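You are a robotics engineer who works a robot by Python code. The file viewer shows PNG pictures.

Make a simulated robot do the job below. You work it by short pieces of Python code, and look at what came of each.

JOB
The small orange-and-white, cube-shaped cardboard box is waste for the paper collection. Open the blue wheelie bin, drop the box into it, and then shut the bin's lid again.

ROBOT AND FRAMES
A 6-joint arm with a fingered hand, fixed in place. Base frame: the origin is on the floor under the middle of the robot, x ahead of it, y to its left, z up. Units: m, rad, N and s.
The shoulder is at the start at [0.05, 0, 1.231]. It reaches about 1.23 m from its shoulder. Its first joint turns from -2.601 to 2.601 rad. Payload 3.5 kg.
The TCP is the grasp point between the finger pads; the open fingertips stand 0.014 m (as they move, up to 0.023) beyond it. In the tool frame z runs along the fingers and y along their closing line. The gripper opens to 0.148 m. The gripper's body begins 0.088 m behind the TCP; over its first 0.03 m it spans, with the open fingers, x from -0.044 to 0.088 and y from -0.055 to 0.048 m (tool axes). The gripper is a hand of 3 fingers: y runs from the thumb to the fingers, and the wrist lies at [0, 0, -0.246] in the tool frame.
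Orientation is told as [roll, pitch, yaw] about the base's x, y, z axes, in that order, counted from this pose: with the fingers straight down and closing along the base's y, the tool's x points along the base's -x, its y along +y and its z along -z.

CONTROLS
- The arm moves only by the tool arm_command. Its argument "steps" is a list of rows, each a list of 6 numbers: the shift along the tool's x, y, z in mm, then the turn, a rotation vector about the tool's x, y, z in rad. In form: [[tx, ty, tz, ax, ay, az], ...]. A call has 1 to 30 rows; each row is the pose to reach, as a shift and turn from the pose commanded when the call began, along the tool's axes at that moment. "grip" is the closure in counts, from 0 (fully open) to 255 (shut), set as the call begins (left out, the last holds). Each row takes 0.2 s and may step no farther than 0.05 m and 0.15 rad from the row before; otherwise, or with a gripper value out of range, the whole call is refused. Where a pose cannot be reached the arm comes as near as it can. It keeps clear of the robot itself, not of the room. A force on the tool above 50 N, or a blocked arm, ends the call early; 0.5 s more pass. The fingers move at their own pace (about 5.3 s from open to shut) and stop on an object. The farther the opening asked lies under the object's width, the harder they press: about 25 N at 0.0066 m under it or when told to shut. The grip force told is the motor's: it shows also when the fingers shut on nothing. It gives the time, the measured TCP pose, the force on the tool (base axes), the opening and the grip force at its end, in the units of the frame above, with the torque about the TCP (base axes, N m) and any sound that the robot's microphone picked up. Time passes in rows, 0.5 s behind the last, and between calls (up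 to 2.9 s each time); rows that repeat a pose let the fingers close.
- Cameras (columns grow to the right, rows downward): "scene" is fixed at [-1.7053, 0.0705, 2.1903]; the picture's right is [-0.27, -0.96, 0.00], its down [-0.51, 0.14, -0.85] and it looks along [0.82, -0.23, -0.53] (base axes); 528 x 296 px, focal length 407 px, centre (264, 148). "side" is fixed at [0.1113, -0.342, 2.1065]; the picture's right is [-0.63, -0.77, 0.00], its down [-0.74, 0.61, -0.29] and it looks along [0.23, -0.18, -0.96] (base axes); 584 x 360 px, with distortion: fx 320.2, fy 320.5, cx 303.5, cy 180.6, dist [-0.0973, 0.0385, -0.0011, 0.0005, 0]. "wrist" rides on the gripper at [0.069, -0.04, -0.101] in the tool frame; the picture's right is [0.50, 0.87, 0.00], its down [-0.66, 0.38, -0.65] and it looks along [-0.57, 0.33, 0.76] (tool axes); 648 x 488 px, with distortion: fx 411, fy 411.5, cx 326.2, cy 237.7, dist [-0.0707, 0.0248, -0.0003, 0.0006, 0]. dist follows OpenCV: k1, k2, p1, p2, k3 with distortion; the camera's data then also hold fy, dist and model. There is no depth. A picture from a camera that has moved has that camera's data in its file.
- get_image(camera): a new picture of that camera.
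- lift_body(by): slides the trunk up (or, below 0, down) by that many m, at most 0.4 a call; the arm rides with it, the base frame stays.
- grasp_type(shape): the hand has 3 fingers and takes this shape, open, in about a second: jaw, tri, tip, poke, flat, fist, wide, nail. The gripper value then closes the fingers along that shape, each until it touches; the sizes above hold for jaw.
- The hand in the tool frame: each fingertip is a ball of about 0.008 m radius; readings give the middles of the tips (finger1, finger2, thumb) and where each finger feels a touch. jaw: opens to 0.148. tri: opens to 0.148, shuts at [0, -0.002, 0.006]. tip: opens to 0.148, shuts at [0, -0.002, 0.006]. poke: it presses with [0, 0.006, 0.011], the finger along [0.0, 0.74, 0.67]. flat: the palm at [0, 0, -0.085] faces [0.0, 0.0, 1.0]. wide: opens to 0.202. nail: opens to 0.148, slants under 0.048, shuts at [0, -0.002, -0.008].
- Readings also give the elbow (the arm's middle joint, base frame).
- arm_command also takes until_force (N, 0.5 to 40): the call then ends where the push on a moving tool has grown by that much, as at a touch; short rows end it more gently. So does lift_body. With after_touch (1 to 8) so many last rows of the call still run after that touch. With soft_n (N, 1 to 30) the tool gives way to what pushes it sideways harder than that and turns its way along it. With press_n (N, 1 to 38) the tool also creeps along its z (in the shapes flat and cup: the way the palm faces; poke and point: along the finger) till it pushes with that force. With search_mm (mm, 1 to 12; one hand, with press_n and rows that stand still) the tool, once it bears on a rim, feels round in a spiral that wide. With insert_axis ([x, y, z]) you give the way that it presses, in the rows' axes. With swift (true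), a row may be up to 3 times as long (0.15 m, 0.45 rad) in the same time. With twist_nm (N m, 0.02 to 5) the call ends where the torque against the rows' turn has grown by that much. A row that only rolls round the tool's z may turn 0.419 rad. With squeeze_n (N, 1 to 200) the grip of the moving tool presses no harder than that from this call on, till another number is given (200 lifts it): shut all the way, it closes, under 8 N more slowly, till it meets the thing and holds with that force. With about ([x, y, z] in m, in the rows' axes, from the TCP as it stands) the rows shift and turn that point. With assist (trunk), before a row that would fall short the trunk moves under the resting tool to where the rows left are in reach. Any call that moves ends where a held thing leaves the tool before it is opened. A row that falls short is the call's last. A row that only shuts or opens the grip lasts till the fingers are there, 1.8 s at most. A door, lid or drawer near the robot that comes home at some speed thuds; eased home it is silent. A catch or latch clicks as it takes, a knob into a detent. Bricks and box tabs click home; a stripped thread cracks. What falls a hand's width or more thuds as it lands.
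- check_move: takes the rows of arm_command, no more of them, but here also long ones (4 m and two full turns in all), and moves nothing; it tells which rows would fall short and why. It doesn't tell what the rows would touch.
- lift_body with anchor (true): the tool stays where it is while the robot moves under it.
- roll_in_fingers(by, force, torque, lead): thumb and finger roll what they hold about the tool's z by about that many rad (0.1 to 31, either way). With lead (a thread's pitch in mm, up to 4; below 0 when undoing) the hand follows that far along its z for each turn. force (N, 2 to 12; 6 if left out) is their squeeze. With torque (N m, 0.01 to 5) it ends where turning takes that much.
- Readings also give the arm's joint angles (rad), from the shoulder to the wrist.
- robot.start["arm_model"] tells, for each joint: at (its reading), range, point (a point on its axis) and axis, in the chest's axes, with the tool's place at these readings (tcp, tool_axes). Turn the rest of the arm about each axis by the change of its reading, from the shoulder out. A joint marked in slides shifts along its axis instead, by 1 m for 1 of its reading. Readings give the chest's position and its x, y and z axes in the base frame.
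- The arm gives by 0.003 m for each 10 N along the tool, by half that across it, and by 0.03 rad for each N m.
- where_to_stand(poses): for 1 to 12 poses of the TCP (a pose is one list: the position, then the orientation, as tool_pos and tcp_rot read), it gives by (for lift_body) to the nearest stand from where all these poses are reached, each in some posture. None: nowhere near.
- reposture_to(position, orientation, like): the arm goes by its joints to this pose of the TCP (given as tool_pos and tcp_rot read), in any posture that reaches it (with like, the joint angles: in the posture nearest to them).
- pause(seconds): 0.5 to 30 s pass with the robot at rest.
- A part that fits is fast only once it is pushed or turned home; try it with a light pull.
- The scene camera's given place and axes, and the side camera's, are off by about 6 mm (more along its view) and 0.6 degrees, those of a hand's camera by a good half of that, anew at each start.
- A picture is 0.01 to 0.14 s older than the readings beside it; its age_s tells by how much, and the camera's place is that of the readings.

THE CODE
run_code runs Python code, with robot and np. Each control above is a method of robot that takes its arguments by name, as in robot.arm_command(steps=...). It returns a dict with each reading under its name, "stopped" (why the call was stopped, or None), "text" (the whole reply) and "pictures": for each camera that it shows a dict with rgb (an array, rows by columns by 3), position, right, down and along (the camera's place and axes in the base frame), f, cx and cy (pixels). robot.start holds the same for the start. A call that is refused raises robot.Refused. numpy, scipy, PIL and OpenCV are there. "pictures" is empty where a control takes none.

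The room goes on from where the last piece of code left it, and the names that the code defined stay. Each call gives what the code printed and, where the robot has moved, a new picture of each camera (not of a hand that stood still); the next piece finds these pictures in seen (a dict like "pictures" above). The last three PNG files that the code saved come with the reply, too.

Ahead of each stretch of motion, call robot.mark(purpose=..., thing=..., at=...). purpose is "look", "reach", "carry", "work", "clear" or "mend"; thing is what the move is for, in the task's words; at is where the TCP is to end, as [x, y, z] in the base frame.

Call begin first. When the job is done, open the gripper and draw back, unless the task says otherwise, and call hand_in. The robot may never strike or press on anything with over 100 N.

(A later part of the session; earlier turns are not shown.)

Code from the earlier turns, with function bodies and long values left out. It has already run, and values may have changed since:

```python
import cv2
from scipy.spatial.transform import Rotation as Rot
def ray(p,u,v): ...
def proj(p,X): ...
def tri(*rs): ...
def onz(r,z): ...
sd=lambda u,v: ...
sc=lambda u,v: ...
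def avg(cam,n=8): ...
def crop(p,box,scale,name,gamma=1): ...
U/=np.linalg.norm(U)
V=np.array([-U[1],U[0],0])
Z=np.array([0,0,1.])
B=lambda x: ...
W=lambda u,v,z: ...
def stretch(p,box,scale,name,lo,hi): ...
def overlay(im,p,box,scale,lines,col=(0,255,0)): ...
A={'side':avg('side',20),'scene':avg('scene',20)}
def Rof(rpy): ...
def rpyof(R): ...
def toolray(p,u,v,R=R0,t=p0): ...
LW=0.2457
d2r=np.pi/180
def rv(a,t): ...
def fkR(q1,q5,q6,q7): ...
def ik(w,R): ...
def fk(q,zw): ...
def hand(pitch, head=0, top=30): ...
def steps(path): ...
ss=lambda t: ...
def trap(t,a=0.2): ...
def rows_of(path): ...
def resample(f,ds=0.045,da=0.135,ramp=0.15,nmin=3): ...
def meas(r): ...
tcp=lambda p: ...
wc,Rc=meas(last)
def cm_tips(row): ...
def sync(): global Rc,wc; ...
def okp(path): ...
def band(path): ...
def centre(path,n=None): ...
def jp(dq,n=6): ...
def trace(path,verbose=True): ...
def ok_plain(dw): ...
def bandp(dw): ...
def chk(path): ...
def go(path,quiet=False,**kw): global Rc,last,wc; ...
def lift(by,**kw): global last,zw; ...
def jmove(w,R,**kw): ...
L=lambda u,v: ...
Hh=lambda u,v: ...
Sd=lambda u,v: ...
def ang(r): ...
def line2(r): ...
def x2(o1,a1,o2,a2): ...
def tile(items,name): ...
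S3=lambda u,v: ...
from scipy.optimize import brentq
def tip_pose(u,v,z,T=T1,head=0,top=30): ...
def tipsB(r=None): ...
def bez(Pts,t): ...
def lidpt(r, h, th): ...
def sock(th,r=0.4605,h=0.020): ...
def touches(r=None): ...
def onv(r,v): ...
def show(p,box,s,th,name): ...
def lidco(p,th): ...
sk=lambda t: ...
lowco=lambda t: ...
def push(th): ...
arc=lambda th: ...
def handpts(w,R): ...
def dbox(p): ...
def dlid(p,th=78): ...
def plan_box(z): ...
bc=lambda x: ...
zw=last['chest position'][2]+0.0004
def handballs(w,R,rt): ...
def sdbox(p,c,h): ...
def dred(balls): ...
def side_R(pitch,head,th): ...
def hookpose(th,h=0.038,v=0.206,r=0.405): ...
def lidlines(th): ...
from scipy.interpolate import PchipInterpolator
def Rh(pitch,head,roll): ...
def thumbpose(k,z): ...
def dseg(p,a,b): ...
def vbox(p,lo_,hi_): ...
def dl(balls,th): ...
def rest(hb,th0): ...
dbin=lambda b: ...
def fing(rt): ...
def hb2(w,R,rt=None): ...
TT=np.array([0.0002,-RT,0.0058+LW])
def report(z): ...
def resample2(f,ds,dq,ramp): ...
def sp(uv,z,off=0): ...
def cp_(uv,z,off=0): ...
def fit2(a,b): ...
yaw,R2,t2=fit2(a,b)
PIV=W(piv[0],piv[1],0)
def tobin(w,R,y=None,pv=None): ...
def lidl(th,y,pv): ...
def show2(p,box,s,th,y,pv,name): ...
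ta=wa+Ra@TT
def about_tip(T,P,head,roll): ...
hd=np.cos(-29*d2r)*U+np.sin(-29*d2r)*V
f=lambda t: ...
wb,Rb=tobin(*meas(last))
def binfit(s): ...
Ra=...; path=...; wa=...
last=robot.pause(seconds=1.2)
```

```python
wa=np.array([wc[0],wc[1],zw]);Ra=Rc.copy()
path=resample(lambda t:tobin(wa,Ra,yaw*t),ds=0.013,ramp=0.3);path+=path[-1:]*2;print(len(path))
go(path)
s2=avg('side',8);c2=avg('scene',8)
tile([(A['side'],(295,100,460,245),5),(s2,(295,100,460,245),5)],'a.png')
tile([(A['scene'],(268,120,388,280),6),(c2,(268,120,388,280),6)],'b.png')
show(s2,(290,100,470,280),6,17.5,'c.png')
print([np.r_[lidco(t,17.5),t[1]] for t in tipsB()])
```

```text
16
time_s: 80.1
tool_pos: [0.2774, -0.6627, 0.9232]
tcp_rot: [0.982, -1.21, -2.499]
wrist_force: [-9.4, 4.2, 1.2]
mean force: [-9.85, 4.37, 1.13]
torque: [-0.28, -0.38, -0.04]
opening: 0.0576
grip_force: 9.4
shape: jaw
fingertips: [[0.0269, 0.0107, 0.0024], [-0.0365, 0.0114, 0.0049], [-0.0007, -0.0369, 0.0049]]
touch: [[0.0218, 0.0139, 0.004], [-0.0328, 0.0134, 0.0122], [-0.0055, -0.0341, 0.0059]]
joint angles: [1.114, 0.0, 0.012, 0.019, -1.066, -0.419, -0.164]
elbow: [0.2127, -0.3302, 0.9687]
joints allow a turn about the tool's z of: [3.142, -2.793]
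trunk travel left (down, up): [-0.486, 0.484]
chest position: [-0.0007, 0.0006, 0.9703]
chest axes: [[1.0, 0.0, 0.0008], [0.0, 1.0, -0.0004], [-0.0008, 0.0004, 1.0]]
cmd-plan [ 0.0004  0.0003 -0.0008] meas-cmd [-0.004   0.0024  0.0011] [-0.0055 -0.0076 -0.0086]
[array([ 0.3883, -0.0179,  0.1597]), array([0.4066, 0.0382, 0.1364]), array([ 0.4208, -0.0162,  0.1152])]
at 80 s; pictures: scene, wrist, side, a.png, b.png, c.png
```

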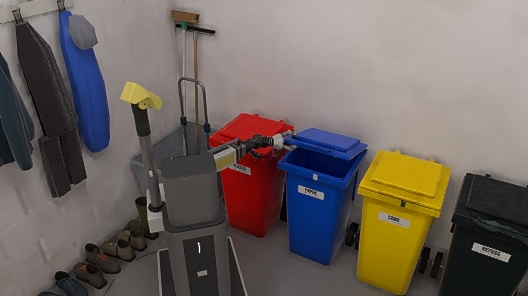

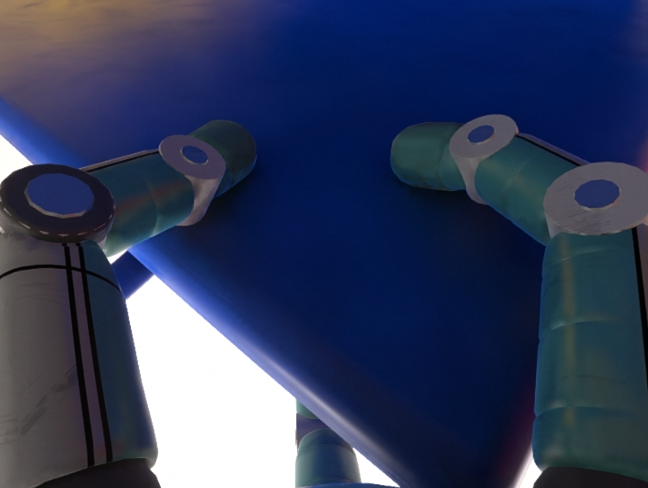

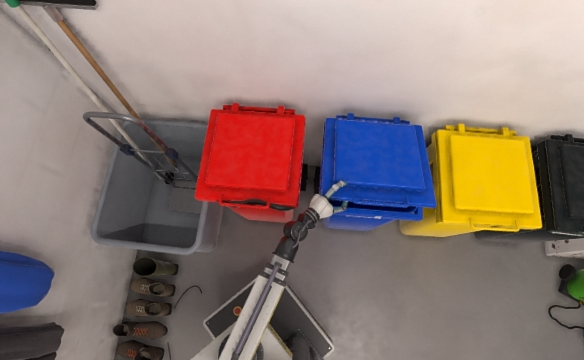

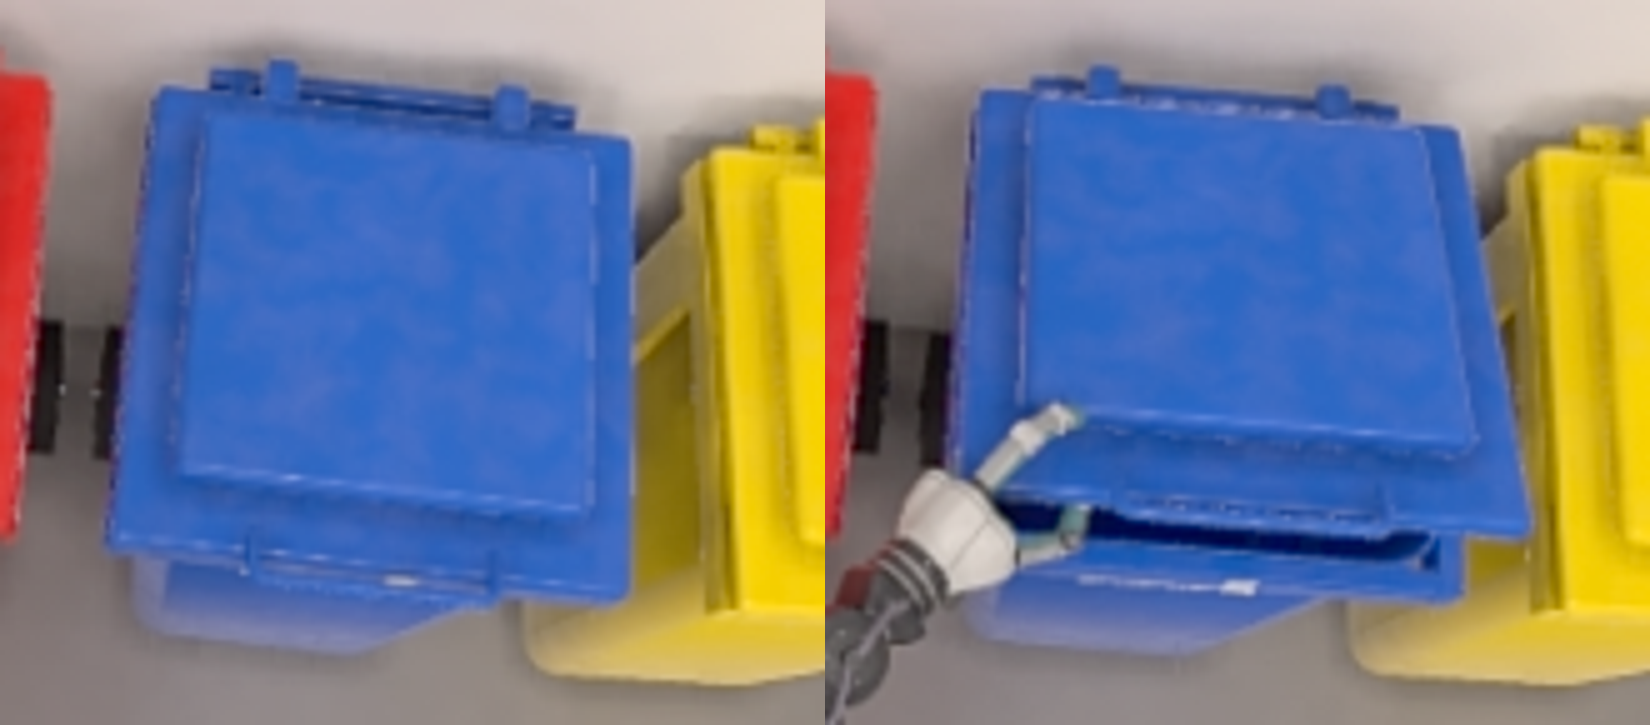

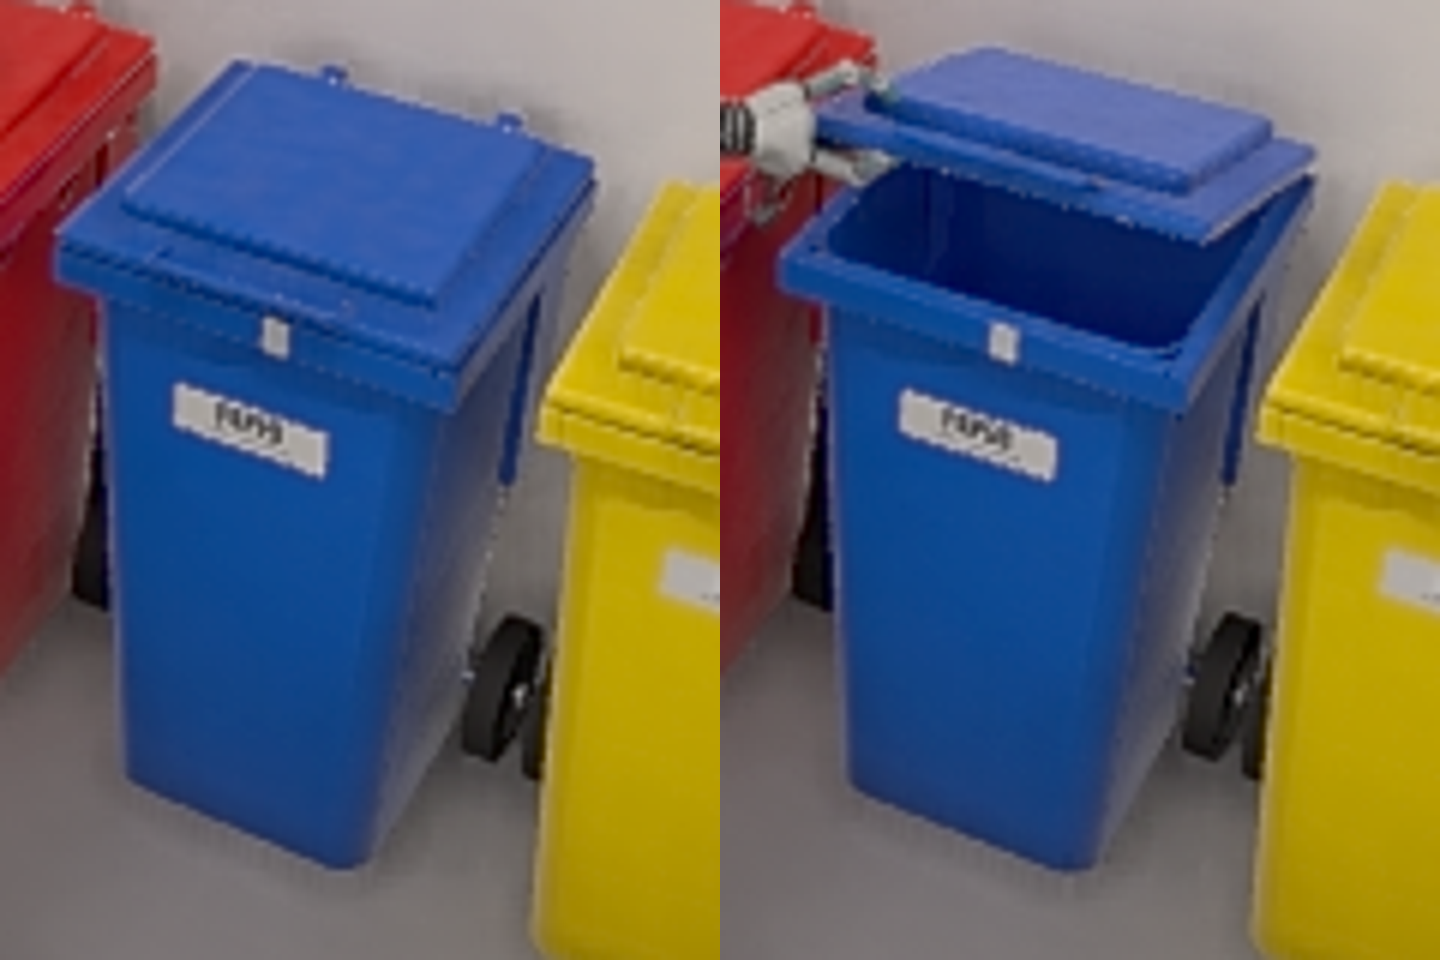

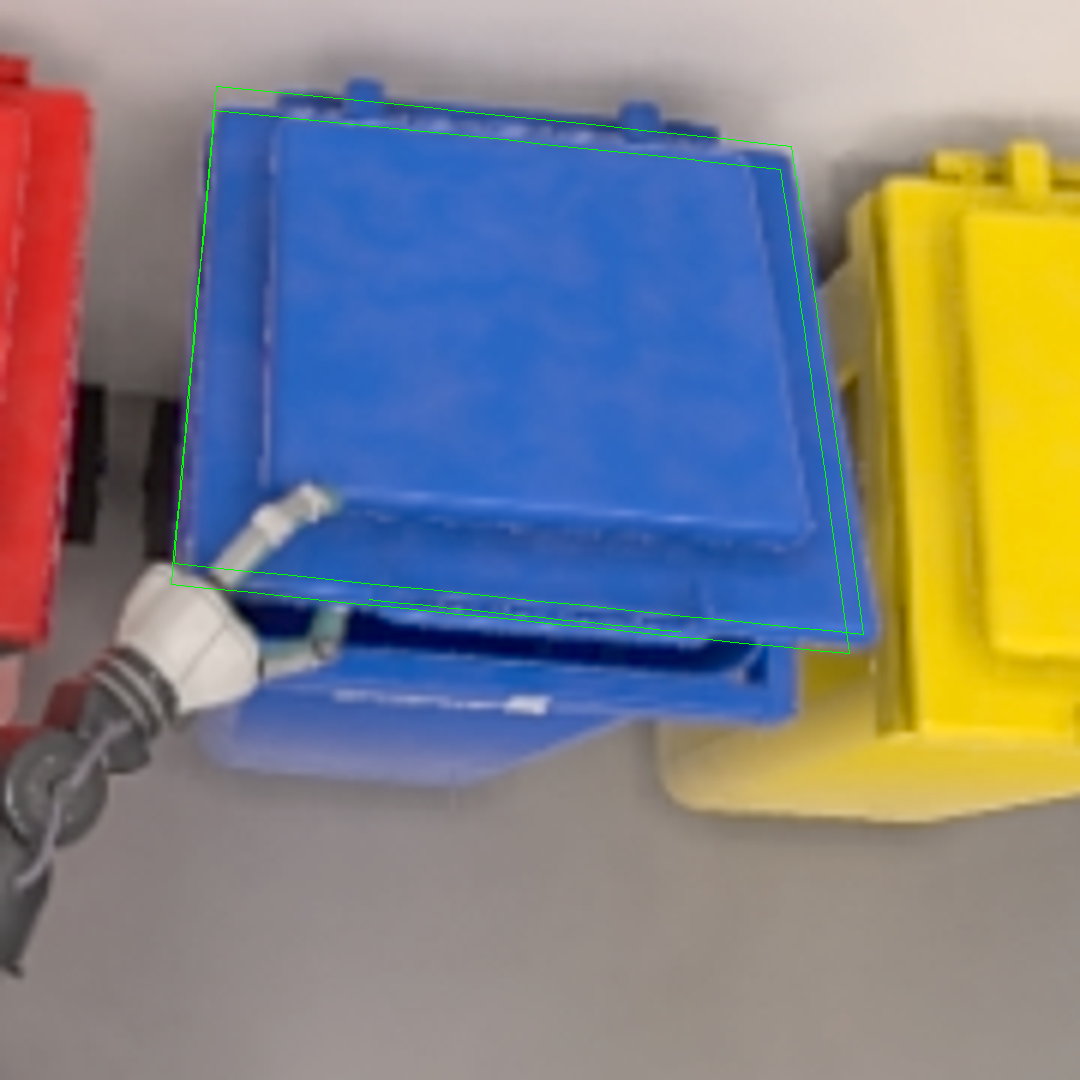

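```python
from scipy.optimize import least_squares
def track(p0,p1,uv,guess,half=5,search=4):
    s=8;f=lambda p:cv2.resize(p['rgb'].astype(np.float32),None,fx=s,fy=s,interpolation=cv2.INTER_CUBIC)
    a,b=f(p0),f(p1);x,y=int(round((uv[0]+.5)*s)),int(round((uv[1]+.5)*s));gx,gy=x+int(guess[0]*s),y+int(guess[1]*s);h=half*s;m=h+search*s
    r=cv2.matchTemplate(b[gy-m:gy+m,gx-m:gx+m],a[y-h:y+h,x-h:x+h],cv2.TM_SQDIFF_NORMED);j,i=np.unravel_index(r.argmin(),r.shape)
    return np.array(uv)+np.array([i-search*s+gx-x,j-search*s+gy-y])/s
def binpose(s,c):
    a=[];b=[]
    for cam,p,uv,z,hf in (('side',s,(338,114),0.79,3),('side',s,(408,122),0.79,3),('side',s,(418,219.5),0.78,2),('scene',c,(313.3,175.5),0.767,4),('scene',c,(300,188),0.62,6),('scene',c,(319,194),0.62,6),('scene',c,(326,263),0.0,5),('scene',c,(291,248),0.0,5)):
        q=track(A[cam],p,uv,(0,0),hf);a.append(B(onz(ray(p,*uv),z))[:2]);b.append(B(onz(ray(p,*q),z))[:2])
    a=np.array(a);b=np.array(b);y,R2,t2=fit2(a,b);print(np.c_[a,b-a,b-(a@R2.T+t2)].round(4));print('yaw',np.degrees(y),'centre shift',R2@[-0.25,0.01]+t2-[-0.25,0.01])
    pv=np.linalg.solve(np.eye(2)-R2,t2);return y,W(pv[0],pv[1],0)
yaw,PIV=binpose(s2,c2)
LB=lambda x,th:(lambda b:np.r_[lidco(b,th),b[1]])(B(tobin(x,np.eye(3))[0]))
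LWp=lambda r,h,v,th:tobin(W(lidpt(r,h,th)[0],v,lidpt(r,h,th)[1]),np.eye(3),-yaw)[0]
w,R=meas(last);cur=[w+R@(np.array(t)+[0,0,LW]) for t in last['fingertips']];print([LB(x,17.8) for x in cur])
show2(avg('wrist',3),(0,0,648,488),2,17.8,yaw,PIV,'a.png')
def fing(rt): return [(rt,0.006,0.008),(np.interp(rt,[0.03,0.055,0.082],[0.038,0.0575,0.0777]),-0.012,0.0095),(np.interp(rt,[0.03,0.048,0.082],[0.058,0.0665,0.066]),-0.044,0.0115),(0.038,-0.09,0.012)]
E1=np.array([0.866,0.5,0]);E3=np.array([0,-1.,0]);ZT=np.array([0,0,LW+0.0057])
def two(rt,th,f1,rT,hT,x0=(-8,-36,10)):
    P1=LWp(*f1,th)
    def res(x):
        R=Rh(*x);w=P1-R@(E1*rt+ZT);t=LB(w+R@(E3*rt+ZT),th);return [w[2]-zw,t[0]-rT,t[1]-hT]
    x=least_squares(res,x0,xtol=1e-12,ftol=1e-14,gtol=1e-14).x;R=Rh(*x);return P1-R@(E1*rt+ZT),R,x
F1=LB(cur[0],17.8);Tq=LB(cur[2],17.8)
def walk(t):
    rt=0.034+(0.082-0.034)*t
    return two(rt,17.8,(F1[0]-0.003*(1-t)+0.002*t,F1[1]-0.001,F1[2]+0.004*(1-t)-0.004*t),Tq[0]-0.002+(0.464-Tq[0]+0.002)*t,Tq[1]+(-0.029-Tq[1])*t**0.6),rt
print(Rot.from_matrix(walk(0)[0][1]@Rc.T).as_rotvec(),walk(0)[0][0]-wc,walk(0)[0][0]-w)
for t in np.linspace(0,1,7):
    (w_,R_,x),rt=walk(t);hb=hb2(*tobin(w_,R_),rt);th,who=rest(hb,19)
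    print(round(t,2),x.round(1),round(th,1),who,[float(dl(b,th).min().round(3)) for b in hb],np.r_[lidco(hb[2][0],th),hb[2][0][1]],ik(w_,R_).round(3))
```

```text
[[-0.0149  0.1698 -0.0062  0.003   0.0022  0.0008]
 [-0.0186 -0.1553  0.003   0.0018  0.0025 -0.0004]
 [-0.4667 -0.2063  0.0014 -0.0086 -0.0007  0.0015]
 [-0.4692 -0.0357 -0.0029 -0.0102 -0.0003  0.0001]
 [-0.4426  0.0568 -0.0061 -0.0098 -0.0009 -0.0003]
 [-0.4386 -0.0706 -0.0018 -0.0116 -0.0002 -0.0022]
 [-0.3835 -0.1479 -0.0007 -0.0078 -0.0012  0.    ]
 [-0.3785  0.1277 -0.0085 -0.0073 -0.0014  0.0005]]
yaw 1.5760737267356337 centre shift [-0.0039 -0.0042]
[array([ 0.3803, -0.0174,  0.1677]), array([0.3996, 0.0384, 0.1444]), array([ 0.414 , -0.0163,  0.1241])]
[-0.0041 -0.0069  0.0686] [-0.0246  0.0018  0.0008] [-0.0206 -0.0006 -0.0004]
0.0 [-11.4 -35.2  12.6] 18.3 thumb-slab [0.002, -0.004, -0.0, 0.008] [ 0.4116 -0.0199  0.124 ] [ 1.156  0.463 -0.896 -0.321 -0.346]
0.17 [-10.6 -34.9   8.7] 18.0 f1-slab [-0.0, 0.004, 0.002, 0.005] [ 0.4204 -0.0221  0.1112] [ 1.177  0.46  -0.881 -0.292 -0.298]
0.33 [ -9.5 -34.7   7.5] 18.0 f1-slab [-0.0, 0.016, 0.004, 0.005] [ 0.429  -0.0243  0.0985] [ 1.198  0.458 -0.878 -0.262 -0.283]
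0.5 [ -8.5 -34.5   6.8] 18.0 f1-slab [-0.0, 0.029, 0.006, 0.01] [ 0.4377 -0.0262  0.0858] [ 1.217  0.456 -0.878 -0.233 -0.274]
0.67 [ -7.4 -34.3   6.4] 18.1 f1-slab [-0.0, 0.04, 0.009, 0.016] [ 0.4463 -0.0286  0.0732] [ 1.237  0.454 -0.882 -0.203 -0.268]
0.83 [ -6.3 -34.1   6.2] 18.2 f1-slab [-0.0, 0.042, 0.012, 0.021] [ 0.4549 -0.0308  0.0605] [ 1.256  0.452 -0.888 -0.174 -0.26 ]
1.0 [ -5.2 -34.    6. ] 18.4 f1-slab [-0.0, 0.041, 0.019, 0.027] [ 0.4634 -0.0338  0.0478] [ 1.275  0.45  -0.897 -0.144 -0.251]
at 80 s; pictures: a.png
```

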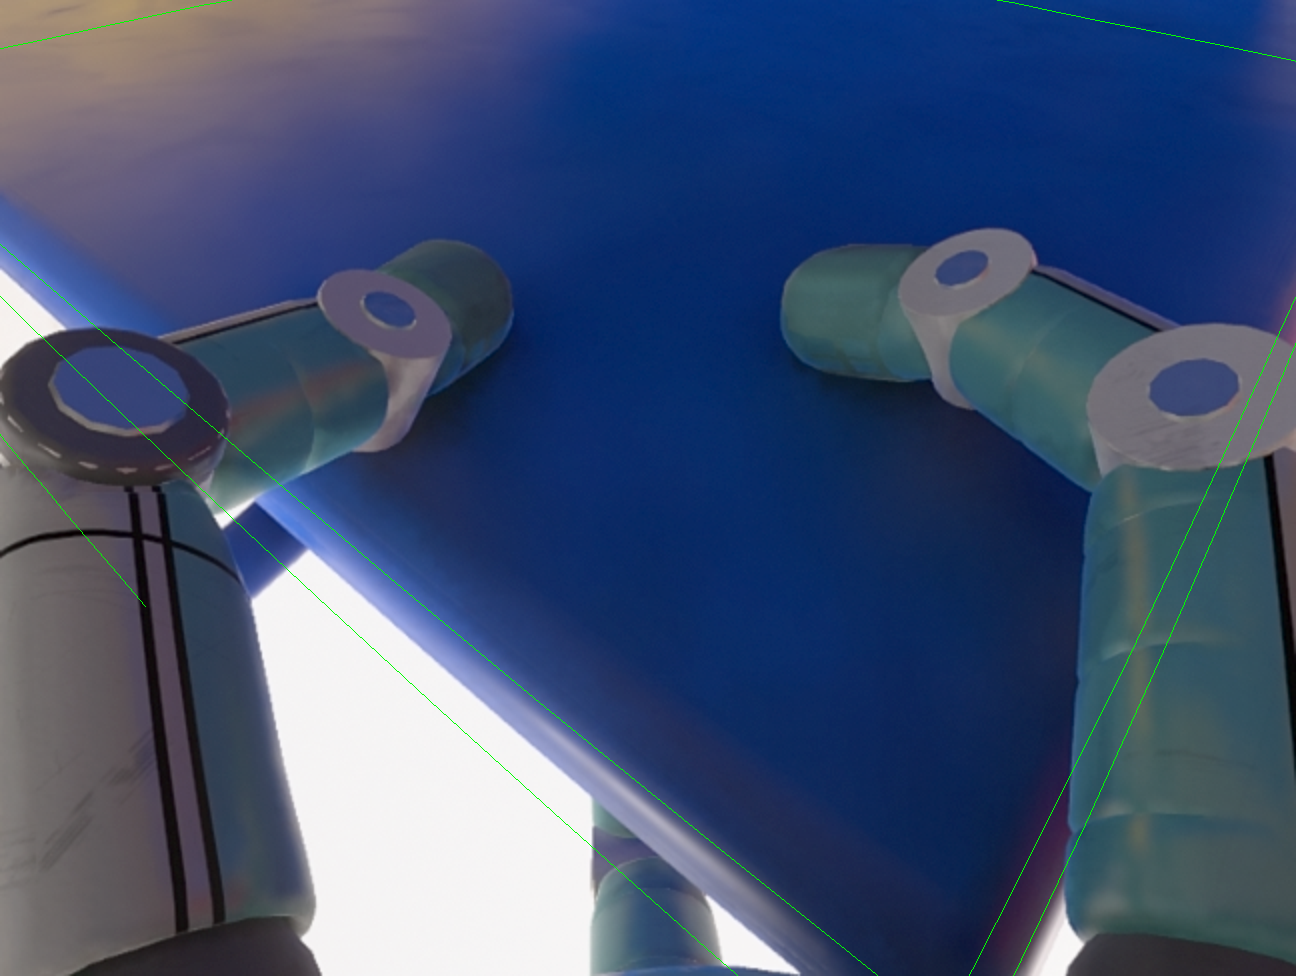

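```python
(w0_,R0_,_),_=walk(0);wm,Rm=meas(last)
dw=np.array([wm[0]-w0_[0],wm[1]-w0_[1],0]);dr=Rot.from_matrix(Rm@R0_.T).as_rotvec()
path=[]
for i in range(1,19):
    t=min(1,i/17.5);(w_,R_,x),rt=walk(t);k=1-ss(t/0.9)
    path.append((w_+dw*k,Rot.from_rotvec(dr*k).as_matrix()@R_))
path+=path[-1:]*2
robot.mark(purpose='work',thing="blue wheelie bin's lid",at=[float(x) for x in W(-0.48,0.12,0.80)])
go(path,grip=0)
w,R=meas(last);cur=[w+R@(np.array(t)+[0,0,LW]) for t in last['fingertips']]
s3=avg('side',8);c3=avg('scene',8);w3=avg('wrist',3);yaw,PIV=binpose(s3,c3);print([LB(x,18.2) for x in cur])
show2(w3,(0,0,648,488),2,18.2,yaw,PIV,'a.png');show2(s3,(290,100,470,280),6,18.2,yaw,PIV,'b.png')
```

```text
time_s: 84.2
tool_pos: [0.2243, -0.6699, 0.948]
tcp_rot: [1.346, -1.149, -2.757]
wrist_force: [0.3, 0.9, -2.9]
mean force: [-0.09, 0.8, -2.97]
torque: [-0.14, 0.11, 0.07]
opening: 0.1472
grip_force: 0.1
shape: jaw
fingertips: [[0.0707, 0.0412, 0.0057], [-0.0708, 0.0417, 0.0059], [0.0004, -0.082, 0.0055]]
touch: [[0.0445, 0.034, -0.0577], -, -]
joint angles: [1.278, 0.0, 0.002, 0.007, -0.897, -0.147, -0.255]
elbow: [0.1505, -0.3314, 0.9717]
joints allow a turn about the tool's z of: [3.316, -2.793]
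trunk travel left (down, up): [-0.486, 0.484]
chest position: [-0.0008, 0.0006, 0.9711]
chest axes: [[1.0, -0.0001, -0.0001], [0.0001, 1.0, 0.0001], [0.0001, -0.0001, 1.0]]
cmd-plan [-0.0006 -0.0003  0.0003] meas-cmd [ 0.0002  0.0017 -0.0008] [ 0.0002  0.006  -0.0029]
[[-0.0149  0.1698 -0.0062  0.003   0.0022  0.0006]
 [-0.0186 -0.1553  0.0036  0.0023  0.003  -0.0001]
 [-0.4667 -0.2063  0.0013 -0.0081 -0.0009  0.002 ]
 [-0.4692 -0.0357 -0.0029 -0.0102 -0.0004 -0.    ]
 [-0.4426  0.0568 -0.0061 -0.0098 -0.001  -0.0004]
 [-0.4386 -0.0706 -0.0018 -0.0116 -0.0003 -0.0023]
 [-0.3835 -0.1479 -0.0007 -0.0078 -0.0013 -0.0001]
 [-0.3785  0.1277 -0.0085 -0.0073 -0.0014  0.0004]]
yaw 1.599800374686267 centre shift [-0.0039 -0.0041]
[array([ 0.3836, -0.0225,  0.1633]), array([0.446 , 0.0931, 0.1106]), array([ 0.4657, -0.0337,  0.0482])]
at 84 s; pictures: scene, wrist, side, a.png, b.png
```

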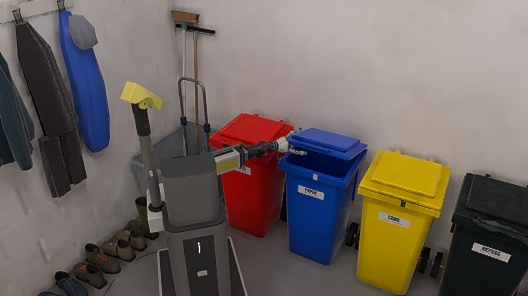

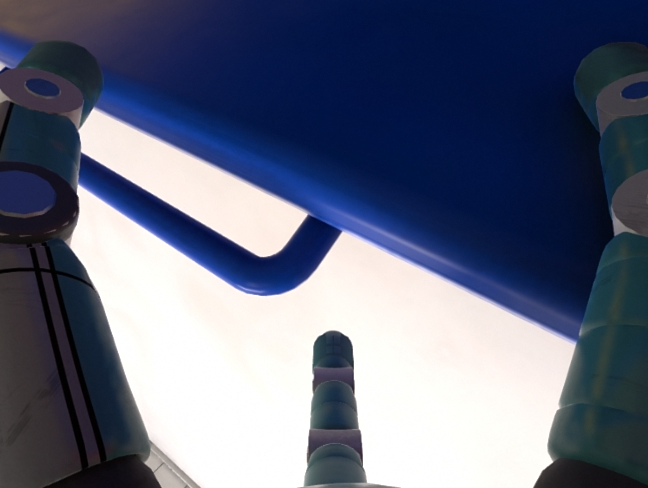

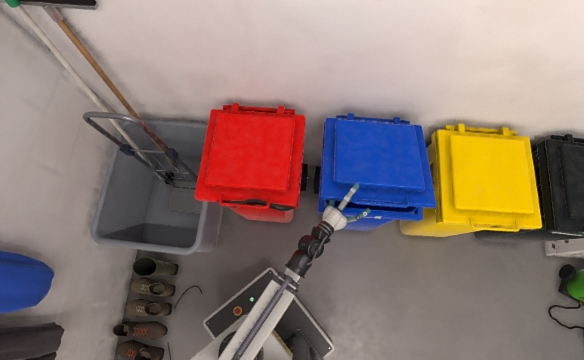

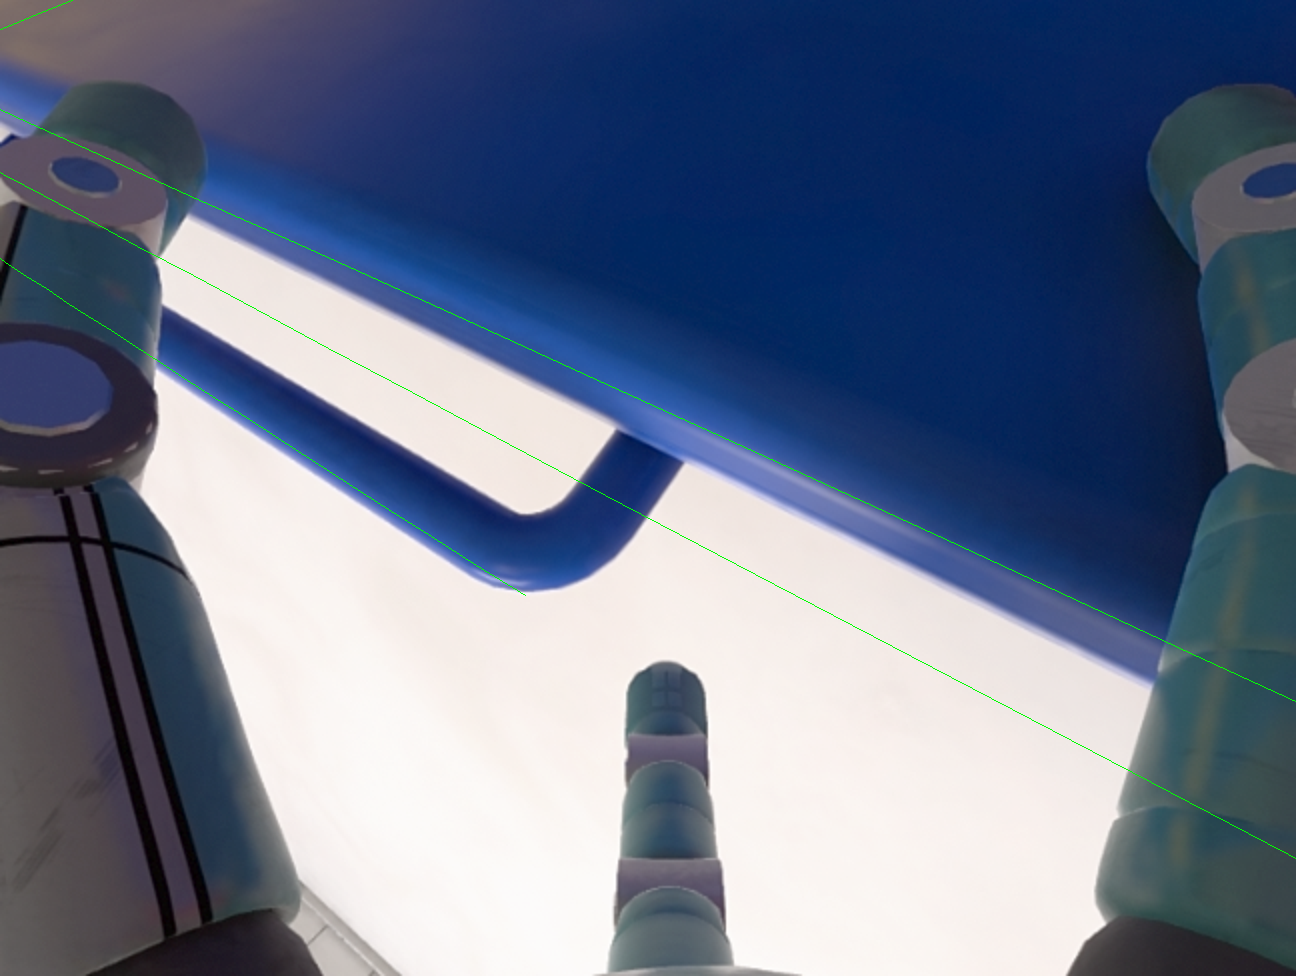

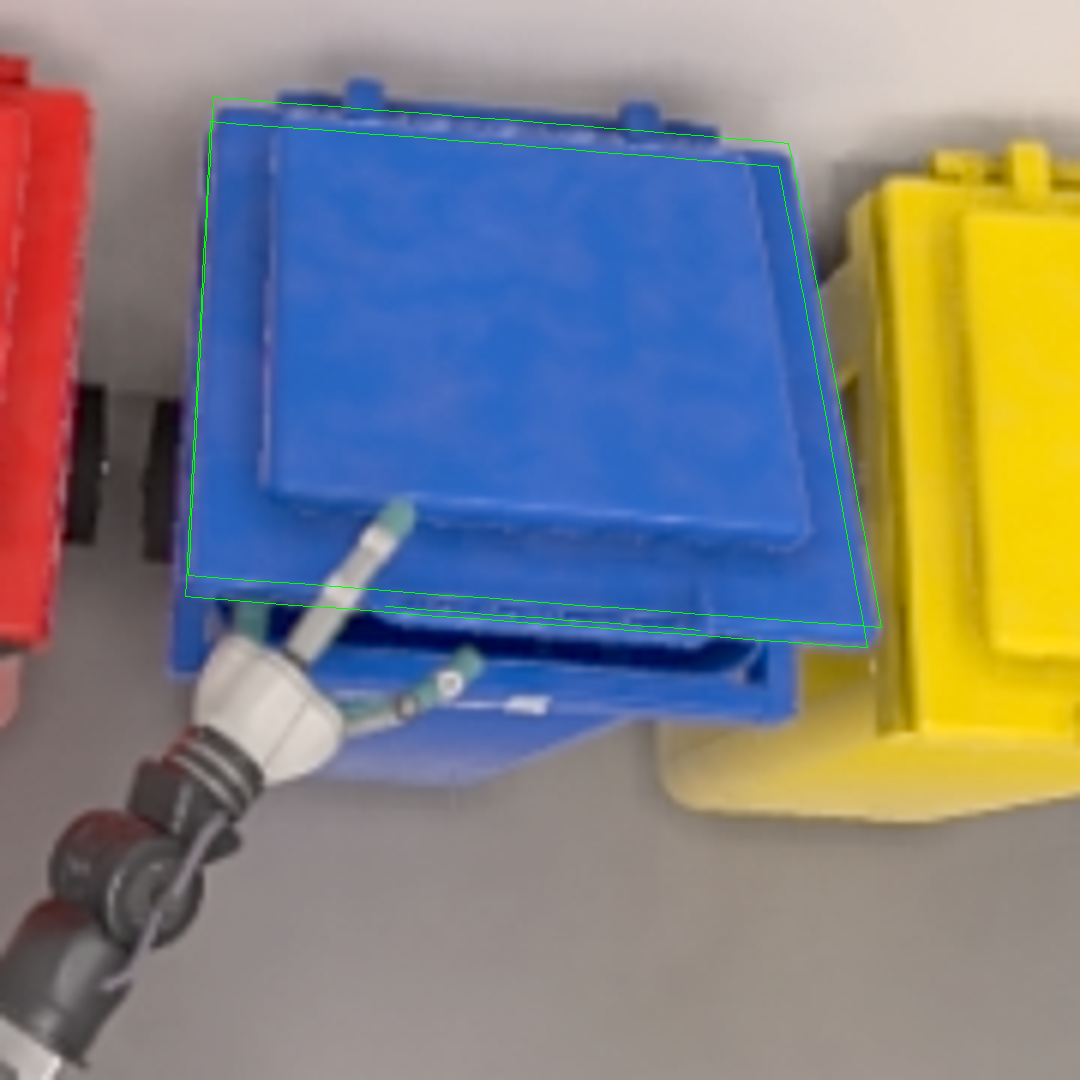

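```python
print('edge by touch',LB(w+R@(np.array(last['touch'][0])+[0,0,LW]),18.2))
RT=0.082;TT=np.array([0.0004,-0.082,0.0055+LW])
def thumbpose(k):
    th,r,h,v,head,roll=k;return about_tip(TT,LWp(r,h,v,th),head,roll)
tc=LB(np.array([wc[0],wc[1],zw])+Rc@TT,18.2);print(tc)
w_,R_,x=two(0.082,14,(0.382,-0.0225,0.164),0.4585,0.006);print(x,LB(w_+R_@TT,14))
K=np.array([[18.2,tc[0],tc[1],tc[2],-34,6],[14,0.4585,0.006,0.048,x[1],x[2]],[12.3,0.4585,0.006,0.048,x[1]+1,x[2]+3],[8.3,0.4585,0.005,0.048,-3,20],[-0.9,0.458,-0.002,0.048,2,17]])
Ki=PchipInterpolator([0,1,1.5,3,4.5],K)
for s in np.arange(0,4.51,0.25):
    k=Ki(s);w_,R_=thumbpose(k);hb=hb2(*tobin(w_,R_));th,who=rest(hb,k[0])
    print(s,'th %.1f'%th,who,'pitch %.0f'%np.degrees(np.arcsin(R_[2,2])),'f1',lidco(hb[0][0],th).round(3),hb[0][0][1].round(3),'T',lidco(hb[2][0],th).round(3),'d',[round(float(dl(b,th)[0]),3) for b in hb],'bin',[round(float(dbin(b)),3) for b in hb],ik(w_,R_).round(3))
```

```text
edge by touch [ 0.4487 -0.0157  0.1852]
[ 0.4641 -0.0327  0.0475]
[ -8.7087 -31.5038  19.1968] [0.4586 0.0056 0.048 ]
0.0 th 18.4 f1-slab pitch -5 f1 [ 0.382 -0.022] 0.163 T [ 0.464 -0.034] d [-0.0, 0.051, 0.019, 0.027] bin [0.102, 0.195, 0.117, 0.085] [ 1.277  0.45  -0.894 -0.144 -0.253]
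0.25 th 18.0 f1-slab pitch -5 f1 [ 0.379 -0.024] 0.163 T [ 0.461 -0.024] d [-0.001, 0.049, 0.01, 0.024] bin [0.097, 0.194, 0.122, 0.086] [ 1.273  0.453 -0.84  -0.14  -0.381]
0.5 th 17.6 f1-slab pitch -6 f1 [ 0.378 -0.027] 0.163 T [ 0.46  -0.018] d [-0.0, 0.047, 0.005, 0.022] bin [0.091, 0.191, 0.125, 0.086] [ 1.271  0.454 -0.747 -0.138 -0.537]
0.75 th 17.0 f1-slab pitch -7 f1 [ 0.378 -0.031] 0.163 T [ 0.458 -0.013] d [-0.0, 0.046, 0.002, 0.021] bin [0.084, 0.188, 0.125, 0.087] [ 1.273  0.454 -0.601 -0.144 -0.735]
1.0 th 15.8 f1-slab pitch -9 f1 [ 0.381 -0.034] 0.164 T [ 0.458 -0.008] d [-0.0, 0.047, 0.002, 0.021] bin [0.074, 0.182, 0.12, 0.087] [ 1.278  0.454 -0.418 -0.165 -0.959]
1.25 th 14.5 f1-slab pitch -11 f1 [ 0.384 -0.038] 0.164 T [ 0.458 -0.005] d [-0.0, 0.048, 0.002, 0.022] bin [0.063, 0.175, 0.113, 0.088] [ 1.283  0.454 -0.277 -0.198 -1.135]
1.5 th 13.6 f1-slab pitch -13 f1 [ 0.388 -0.041] 0.165 T [ 0.458 -0.004] d [-0.0, 0.048, 0.002, 0.023] bin [0.054, 0.17, 0.107, 0.089] [ 1.289  0.453 -0.169 -0.225 -1.262]
1.75 th 12.6 f1-slab pitch -14 f1 [ 0.394 -0.04 ] 0.168 T [ 0.458 -0.002] d [-0.0, 0.051, 0.002, 0.029] bin [0.049, 0.168, 0.101, 0.092] [ 1.313  0.45   0.109 -0.245 -1.545]
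2.0 th 11.2 f1-slab pitch -15 f1 [ 0.406 -0.037] 0.173 T [0.458 0.005] d [-0.0, 0.056, 0.002, 0.042] bin [0.046, 0.166, 0.097, 0.098] [ 1.361  0.446  0.532 -0.305 -1.981]
2.25 th 10.5 thumb-bar pitch -16 f1 [ 0.42  -0.038] 0.178 T [0.458 0.005] d [0.006, 0.057, 0.002, 0.057] bin [0.042, 0.167, 0.092, 0.106] [ 1.421  0.444  0.84  -0.425 -2.307]
2.5 th 9.9 thumb-bar pitch -17 f1 [ 0.435 -0.04 ] 0.18 T [0.458 0.005] d [0.013, 0.059, 0.002, 0.072] bin [0.038, 0.167, 0.087, 0.113] [ 1.482  0.447  0.997 -0.57  -2.485]
2.75 th 9.2 thumb-bar pitch -18 f1 [ 0.448 -0.041] 0.182 T [0.458 0.005] d [0.019, 0.061, 0.002, 0.083] bin [0.034, 0.165, 0.081, 0.119] [ 1.529  0.453  1.061 -0.696 -2.57 ]
3.0 th 8.4 thumb-bar pitch -20 f1 [ 0.457 -0.042] 0.182 T [0.458 0.004] d [0.022, 0.061, 0.002, 0.09] bin [0.031, 0.16, 0.075, 0.122] [ 1.553  0.459  1.064 -0.772 -2.588]
3.25 th 7.4 thumb-bar pitch -22 f1 [ 0.462 -0.042] 0.183 T [0.458 0.003] d [0.025, 0.058, 0.002, 0.092] bin [0.027, 0.151, 0.066, 0.123] [ 1.561  0.463  1.033 -0.813 -2.57 ]
3.5 th 6.2 thumb-bar pitch -25 f1 [ 0.468 -0.041] 0.183 T [0.458 0.002] d [0.027, 0.053, 0.002, 0.093] bin [0.024, 0.139, 0.055, 0.124] [ 1.565  0.468  0.987 -0.852 -2.541]
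3.75 th 4.7 thumb-bar pitch -28 f1 [ 0.473 -0.04 ] 0.183 T [0.458 0.001] d [0.03, 0.048, 0.002, 0.094] bin [0.023, 0.125, 0.043, 0.123] [ 1.564  0.475  0.928 -0.889 -2.501]
4.0 th 3.1 thumb-bar pitch -32 f1 [ 0.478 -0.04 ] 0.183 T [ 0.458 -0.001] d [0.033, 0.04, 0.002, 0.092] bin [0.026, 0.108, 0.029, 0.119] [ 1.557  0.482  0.855 -0.924 -2.451]
4.25 th 1.5 thumb-bar pitch -36 f1 [ 0.482 -0.04 ] 0.183 T [ 0.457 -0.004] d [0.036, 0.03, 0.001, 0.089] bin [0.03, 0.088, 0.015, 0.112] [ 1.544  0.491  0.77  -0.958 -2.389]
4.5 th 0.0 rim pitch -41 f1 [ 0.486 -0.041] 0.184 T [ 0.457 -0.009] d [0.039, 0.017, 0.001, 0.084] bin [0.033, 0.067, 0.004, 0.102] [ 1.523  0.503  0.671 -0.994 -2.312]
at 84 s; pictures: none, as the robot has not moved
```

```python
K=np.array([[18.2,tc[0],tc[1],tc[2],-34,6],[15.5,0.4590,0.006,0.037,-29,26],[13.3,0.4585,0.006,0.036,-26,31],[9.5,0.4585,0.005,0.036,-3,24],[-0.9,0.458,-0.002,0.036,2,19]])
Ki=PchipInterpolator([0,1,1.5,3,4.5],K)
for s in np.arange(0,4.51,0.25):
    k=Ki(s);w_,R_=thumbpose(k);hb=hb2(*tobin(w_,R_));th,who=rest(hb,k[0])
    print(s,'th %.1f'%th,who,'pitch %.0f'%np.degrees(np.arcsin(R_[2,2])),'f1',lidco(hb[0][0],th).round(3),hb[0][0][1].round(3),'T',lidco(hb[2][0],th).round(3),'d',[round(float(dl(b,th)[0]),3) for b in hb],'bin',[round(float(dbin(b)),3) for b in hb],ik(w_,R_).round(3))
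q=ik(wc,Rc)
for rad in (0.446,0.444,0.442,0.44,0.438):
    q[1]=rad;print(rad,okp([fk(q,zw)]))
```

```text
0.0 th 18.4 f1-slab pitch -5 f1 [ 0.382 -0.022] 0.163 T [ 0.464 -0.034] d [-0.0, 0.051, 0.019, 0.027] bin [0.102, 0.195, 0.117, 0.085] [ 1.277  0.45  -0.894 -0.144 -0.253]
0.25 th 18.0 f1-slab pitch -5 f1 [ 0.38  -0.025] 0.159 T [ 0.462 -0.02 ] d [-0.0, 0.05, 0.008, 0.024] bin [0.097, 0.195, 0.127, 0.088] [ 1.281  0.454 -0.814 -0.121 -0.444]
0.5 th 17.4 f1-slab pitch -5 f1 [ 0.38  -0.027] 0.155 T [ 0.46  -0.007] d [-0.0, 0.049, 0.004, 0.023] bin [0.091, 0.193, 0.134, 0.09] [ 1.29   0.456 -0.585 -0.105 -0.768]
0.75 th 16.4 f1-slab pitch -6 f1 [ 0.382 -0.031] 0.152 T [0.459 0.003] d [-0.0, 0.05, 0.003, 0.023] bin [0.082, 0.189, 0.135, 0.093] [ 1.302  0.457 -0.217 -0.108 -1.218]
1.0 th 15.4 thumb-bar pitch -8 f1 [ 0.387 -0.037] 0.151 T [0.459 0.007] d [0.002, 0.049, 0.003, 0.026] bin [0.07, 0.182, 0.132, 0.095] [ 1.316  0.456  0.103 -0.142 -1.605]
1.25 th 14.3 thumb-bar pitch -11 f1 [ 0.394 -0.047] 0.151 T [0.458 0.007] d [0.008, 0.046, 0.002, 0.029] bin [0.055, 0.173, 0.123, 0.098] [ 1.332  0.455  0.267 -0.203 -1.83 ]
1.5 th 13.3 thumb-bar pitch -14 f1 [ 0.402 -0.053] 0.152 T [0.458 0.006] d [0.013, 0.042, 0.002, 0.034] bin [0.044, 0.166, 0.115, 0.101] [ 1.351  0.453  0.394 -0.26  -1.994]
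1.75 th 12.6 thumb-bar pitch -15 f1 [ 0.41  -0.054] 0.155 T [0.458 0.006] d [0.017, 0.042, 0.002, 0.041] bin [0.039, 0.164, 0.109, 0.104] [ 1.38   0.451  0.595 -0.317 -2.201]
2.0 th 12.0 thumb-bar pitch -16 f1 [ 0.419 -0.055] 0.158 T [0.458 0.006] d [0.02, 0.044, 0.002, 0.052] bin [0.037, 0.164, 0.104, 0.109] [ 1.423  0.45   0.807 -0.403 -2.412]
2.25 th 11.5 thumb-bar pitch -16 f1 [ 0.43  -0.054] 0.161 T [0.458 0.006] d [0.024, 0.048, 0.002, 0.064] bin [0.035, 0.165, 0.1, 0.114] [ 1.471  0.451  0.961 -0.511 -2.563]
2.5 th 10.9 thumb-bar pitch -17 f1 [ 0.441 -0.053] 0.164 T [0.458 0.006] d [0.027, 0.053, 0.002, 0.076] bin [0.035, 0.166, 0.096, 0.118] [ 1.517  0.455  1.053 -0.624 -2.651]
2.75 th 10.3 thumb-bar pitch -18 f1 [ 0.45  -0.052] 0.166 T [0.458 0.006] d [0.029, 0.057, 0.002, 0.085] bin [0.033, 0.166, 0.091, 0.121] [ 1.552  0.461  1.096 -0.721 -2.689]
3.0 th 9.5 thumb-bar pitch -19 f1 [ 0.457 -0.05 ] 0.167 T [0.458 0.005] d [0.03, 0.058, 0.002, 0.09] bin [0.032, 0.163, 0.084, 0.123] [ 1.572  0.465  1.097 -0.783 -2.688]
3.25 th 8.5 thumb-bar pitch -21 f1 [ 0.462 -0.049] 0.168 T [0.458 0.004] d [0.032, 0.056, 0.002, 0.092] bin [0.028, 0.155, 0.075, 0.125] [ 1.581  0.469  1.067 -0.822 -2.661]
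3.5 th 7.1 thumb-bar pitch -23 f1 [ 0.468 -0.048] 0.168 T [0.458 0.003] d [0.033, 0.053, 0.002, 0.093] bin [0.025, 0.143, 0.063, 0.126] [ 1.585  0.474  1.019 -0.861 -2.623]
3.75 th 5.4 thumb-bar pitch -27 f1 [ 0.474 -0.046] 0.169 T [0.458 0.002] d [0.035, 0.047, 0.002, 0.094] bin [0.025, 0.127, 0.049, 0.125] [ 1.585  0.481  0.955 -0.899 -2.574]
4.0 th 3.6 thumb-bar pitch -31 f1 [ 0.48  -0.044] 0.169 T [ 0.458 -0.   ] d [0.037, 0.039, 0.002, 0.093] bin [0.029, 0.109, 0.033, 0.121] [ 1.577  0.488  0.875 -0.935 -2.515]
4.25 th 1.8 thumb-bar pitch -36 f1 [ 0.485 -0.044] 0.17 T [ 0.457 -0.004] d [0.041, 0.028, 0.001, 0.089] bin [0.033, 0.088, 0.017, 0.114] [ 1.562  0.498  0.779 -0.971 -2.442]
4.5 th 0.0 rim pitch -42 f1 [ 0.489 -0.044] 0.17 T [ 0.457 -0.009] d [0.044, 0.014, 0.001, 0.083] bin [0.036, 0.063, 0.004, 0.102] [ 1.539  0.511  0.667 -1.011 -2.356]
0.446 True
0.444 False
0.442 False
0.44 False
0.438 False
at 84 s; pictures: scene, wrist, side
```

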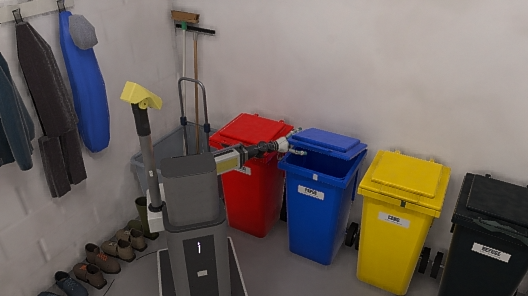

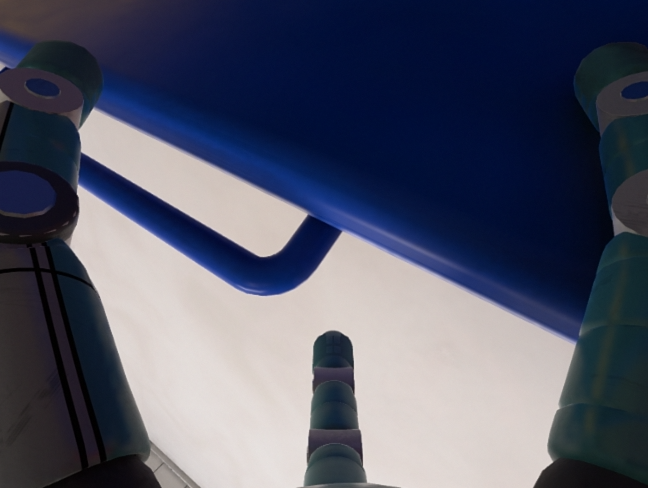

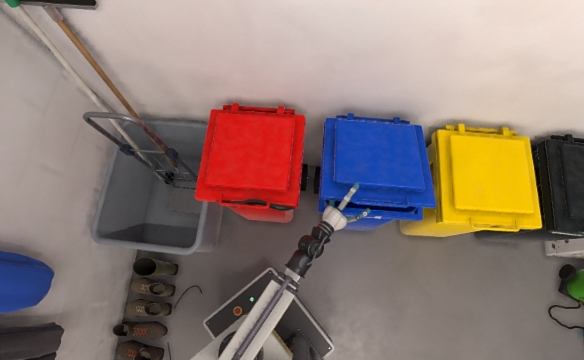

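```python
K[1,0]=14.8;K[1,1]=0.4595;K[2,0]=13.0
Ki=PchipInterpolator([0,1,1.5,3,4.5],K)
path=resample2(lambda t:thumbpose(Ki(1.5*t)),0.008,0.15,0.2);path+=path[-1:]*2;print(len(path),steps(path))
go(path)
w,R=meas(last);cur=[w+R@(np.array(t)+[0,0,LW]) for t in last['fingertips']]
s3=avg('side',8);c3=avg('scene',8);w3=avg('wrist',3);binpose(s3,c3);print([LB(x,13) for x in cur],[LB(w+R@(np.array(t)+[0,0,LW]),13) for t in last.get('touch',[]) if t])
show2(w3,(0,0,648,488),2,13,yaw,PIV,'a.png');show2(s3,(290,100,470,280),6,13,yaw,PIV,'b.png')
```

```text
17 (np.float64(0.008184758046275751), np.float64(0.005016710025215552), 0.054970864620292444)
time_s: 87.7
tool_pos: [0.2226, -0.6664, 0.9095]
tcp_rot: [-0.048, -1.32, -1.203]
wrist_force: [-1.3, 2.2, -2.4]
mean force: [-1.0, 1.73, -2.51]
torque: [0.06, -0.2, -0.21]
opening: 0.1475
grip_force: 0.1
shape: jaw
fingertips: [[0.0707, 0.0412, 0.0057], [-0.0708, 0.0417, 0.0059], [0.0004, -0.082, 0.0055]]
touch: [-, -, [-0.0057, -0.0794, -0.0021]]
joint angles: [1.351, 0.0, 0.003, 0.009, 0.374, -0.267, -1.97]
elbow: [0.1256, -0.3437, 0.9711]
joints allow a turn about the tool's z of: [4.887, -1.047]
trunk travel left (down, up): [-0.486, 0.484]
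chest position: [-0.001, 0.0007, 0.9711]
chest axes: [[1.0, -0.0001, 0.0001], [0.0001, 1.0, 0.0001], [-0.0001, -0.0001, 1.0]]
cmd-plan [0.0001 0.     0.0001] meas-cmd [-0.0006  0.0022 -0.0007] [ 0.0026 -0.0045 -0.005 ]
[[-0.0149  0.1698 -0.0088  0.0028  0.0003  0.0005]
 [-0.0186 -0.1553  0.0011  0.0018  0.0011 -0.0006]
 [-0.4667 -0.2063  0.0013 -0.0081 -0.0003  0.0021]
 [-0.4692 -0.0357 -0.0029 -0.0102  0.0003  0.0001]
 [-0.4426  0.0568 -0.0061 -0.0098 -0.0003 -0.0003]
 [-0.4386 -0.0706 -0.0018 -0.0116  0.0004 -0.0022]
 [-0.3835 -0.1479 -0.0007 -0.0078 -0.0007  0.    ]
 [-0.3785  0.1277 -0.0085 -0.0073 -0.0008  0.0005]]
yaw 1.601884244041442 centre shift [-0.0045 -0.0041]
[array([ 0.4049, -0.0544,  0.1531]), array([0.4043, 0.0864, 0.1386]), array([0.4609, 0.0041, 0.0367])] [array([0.4665, 0.0108, 0.0418])]
at 88 s; pictures: scene, wrist, side, a.png, b.png
```

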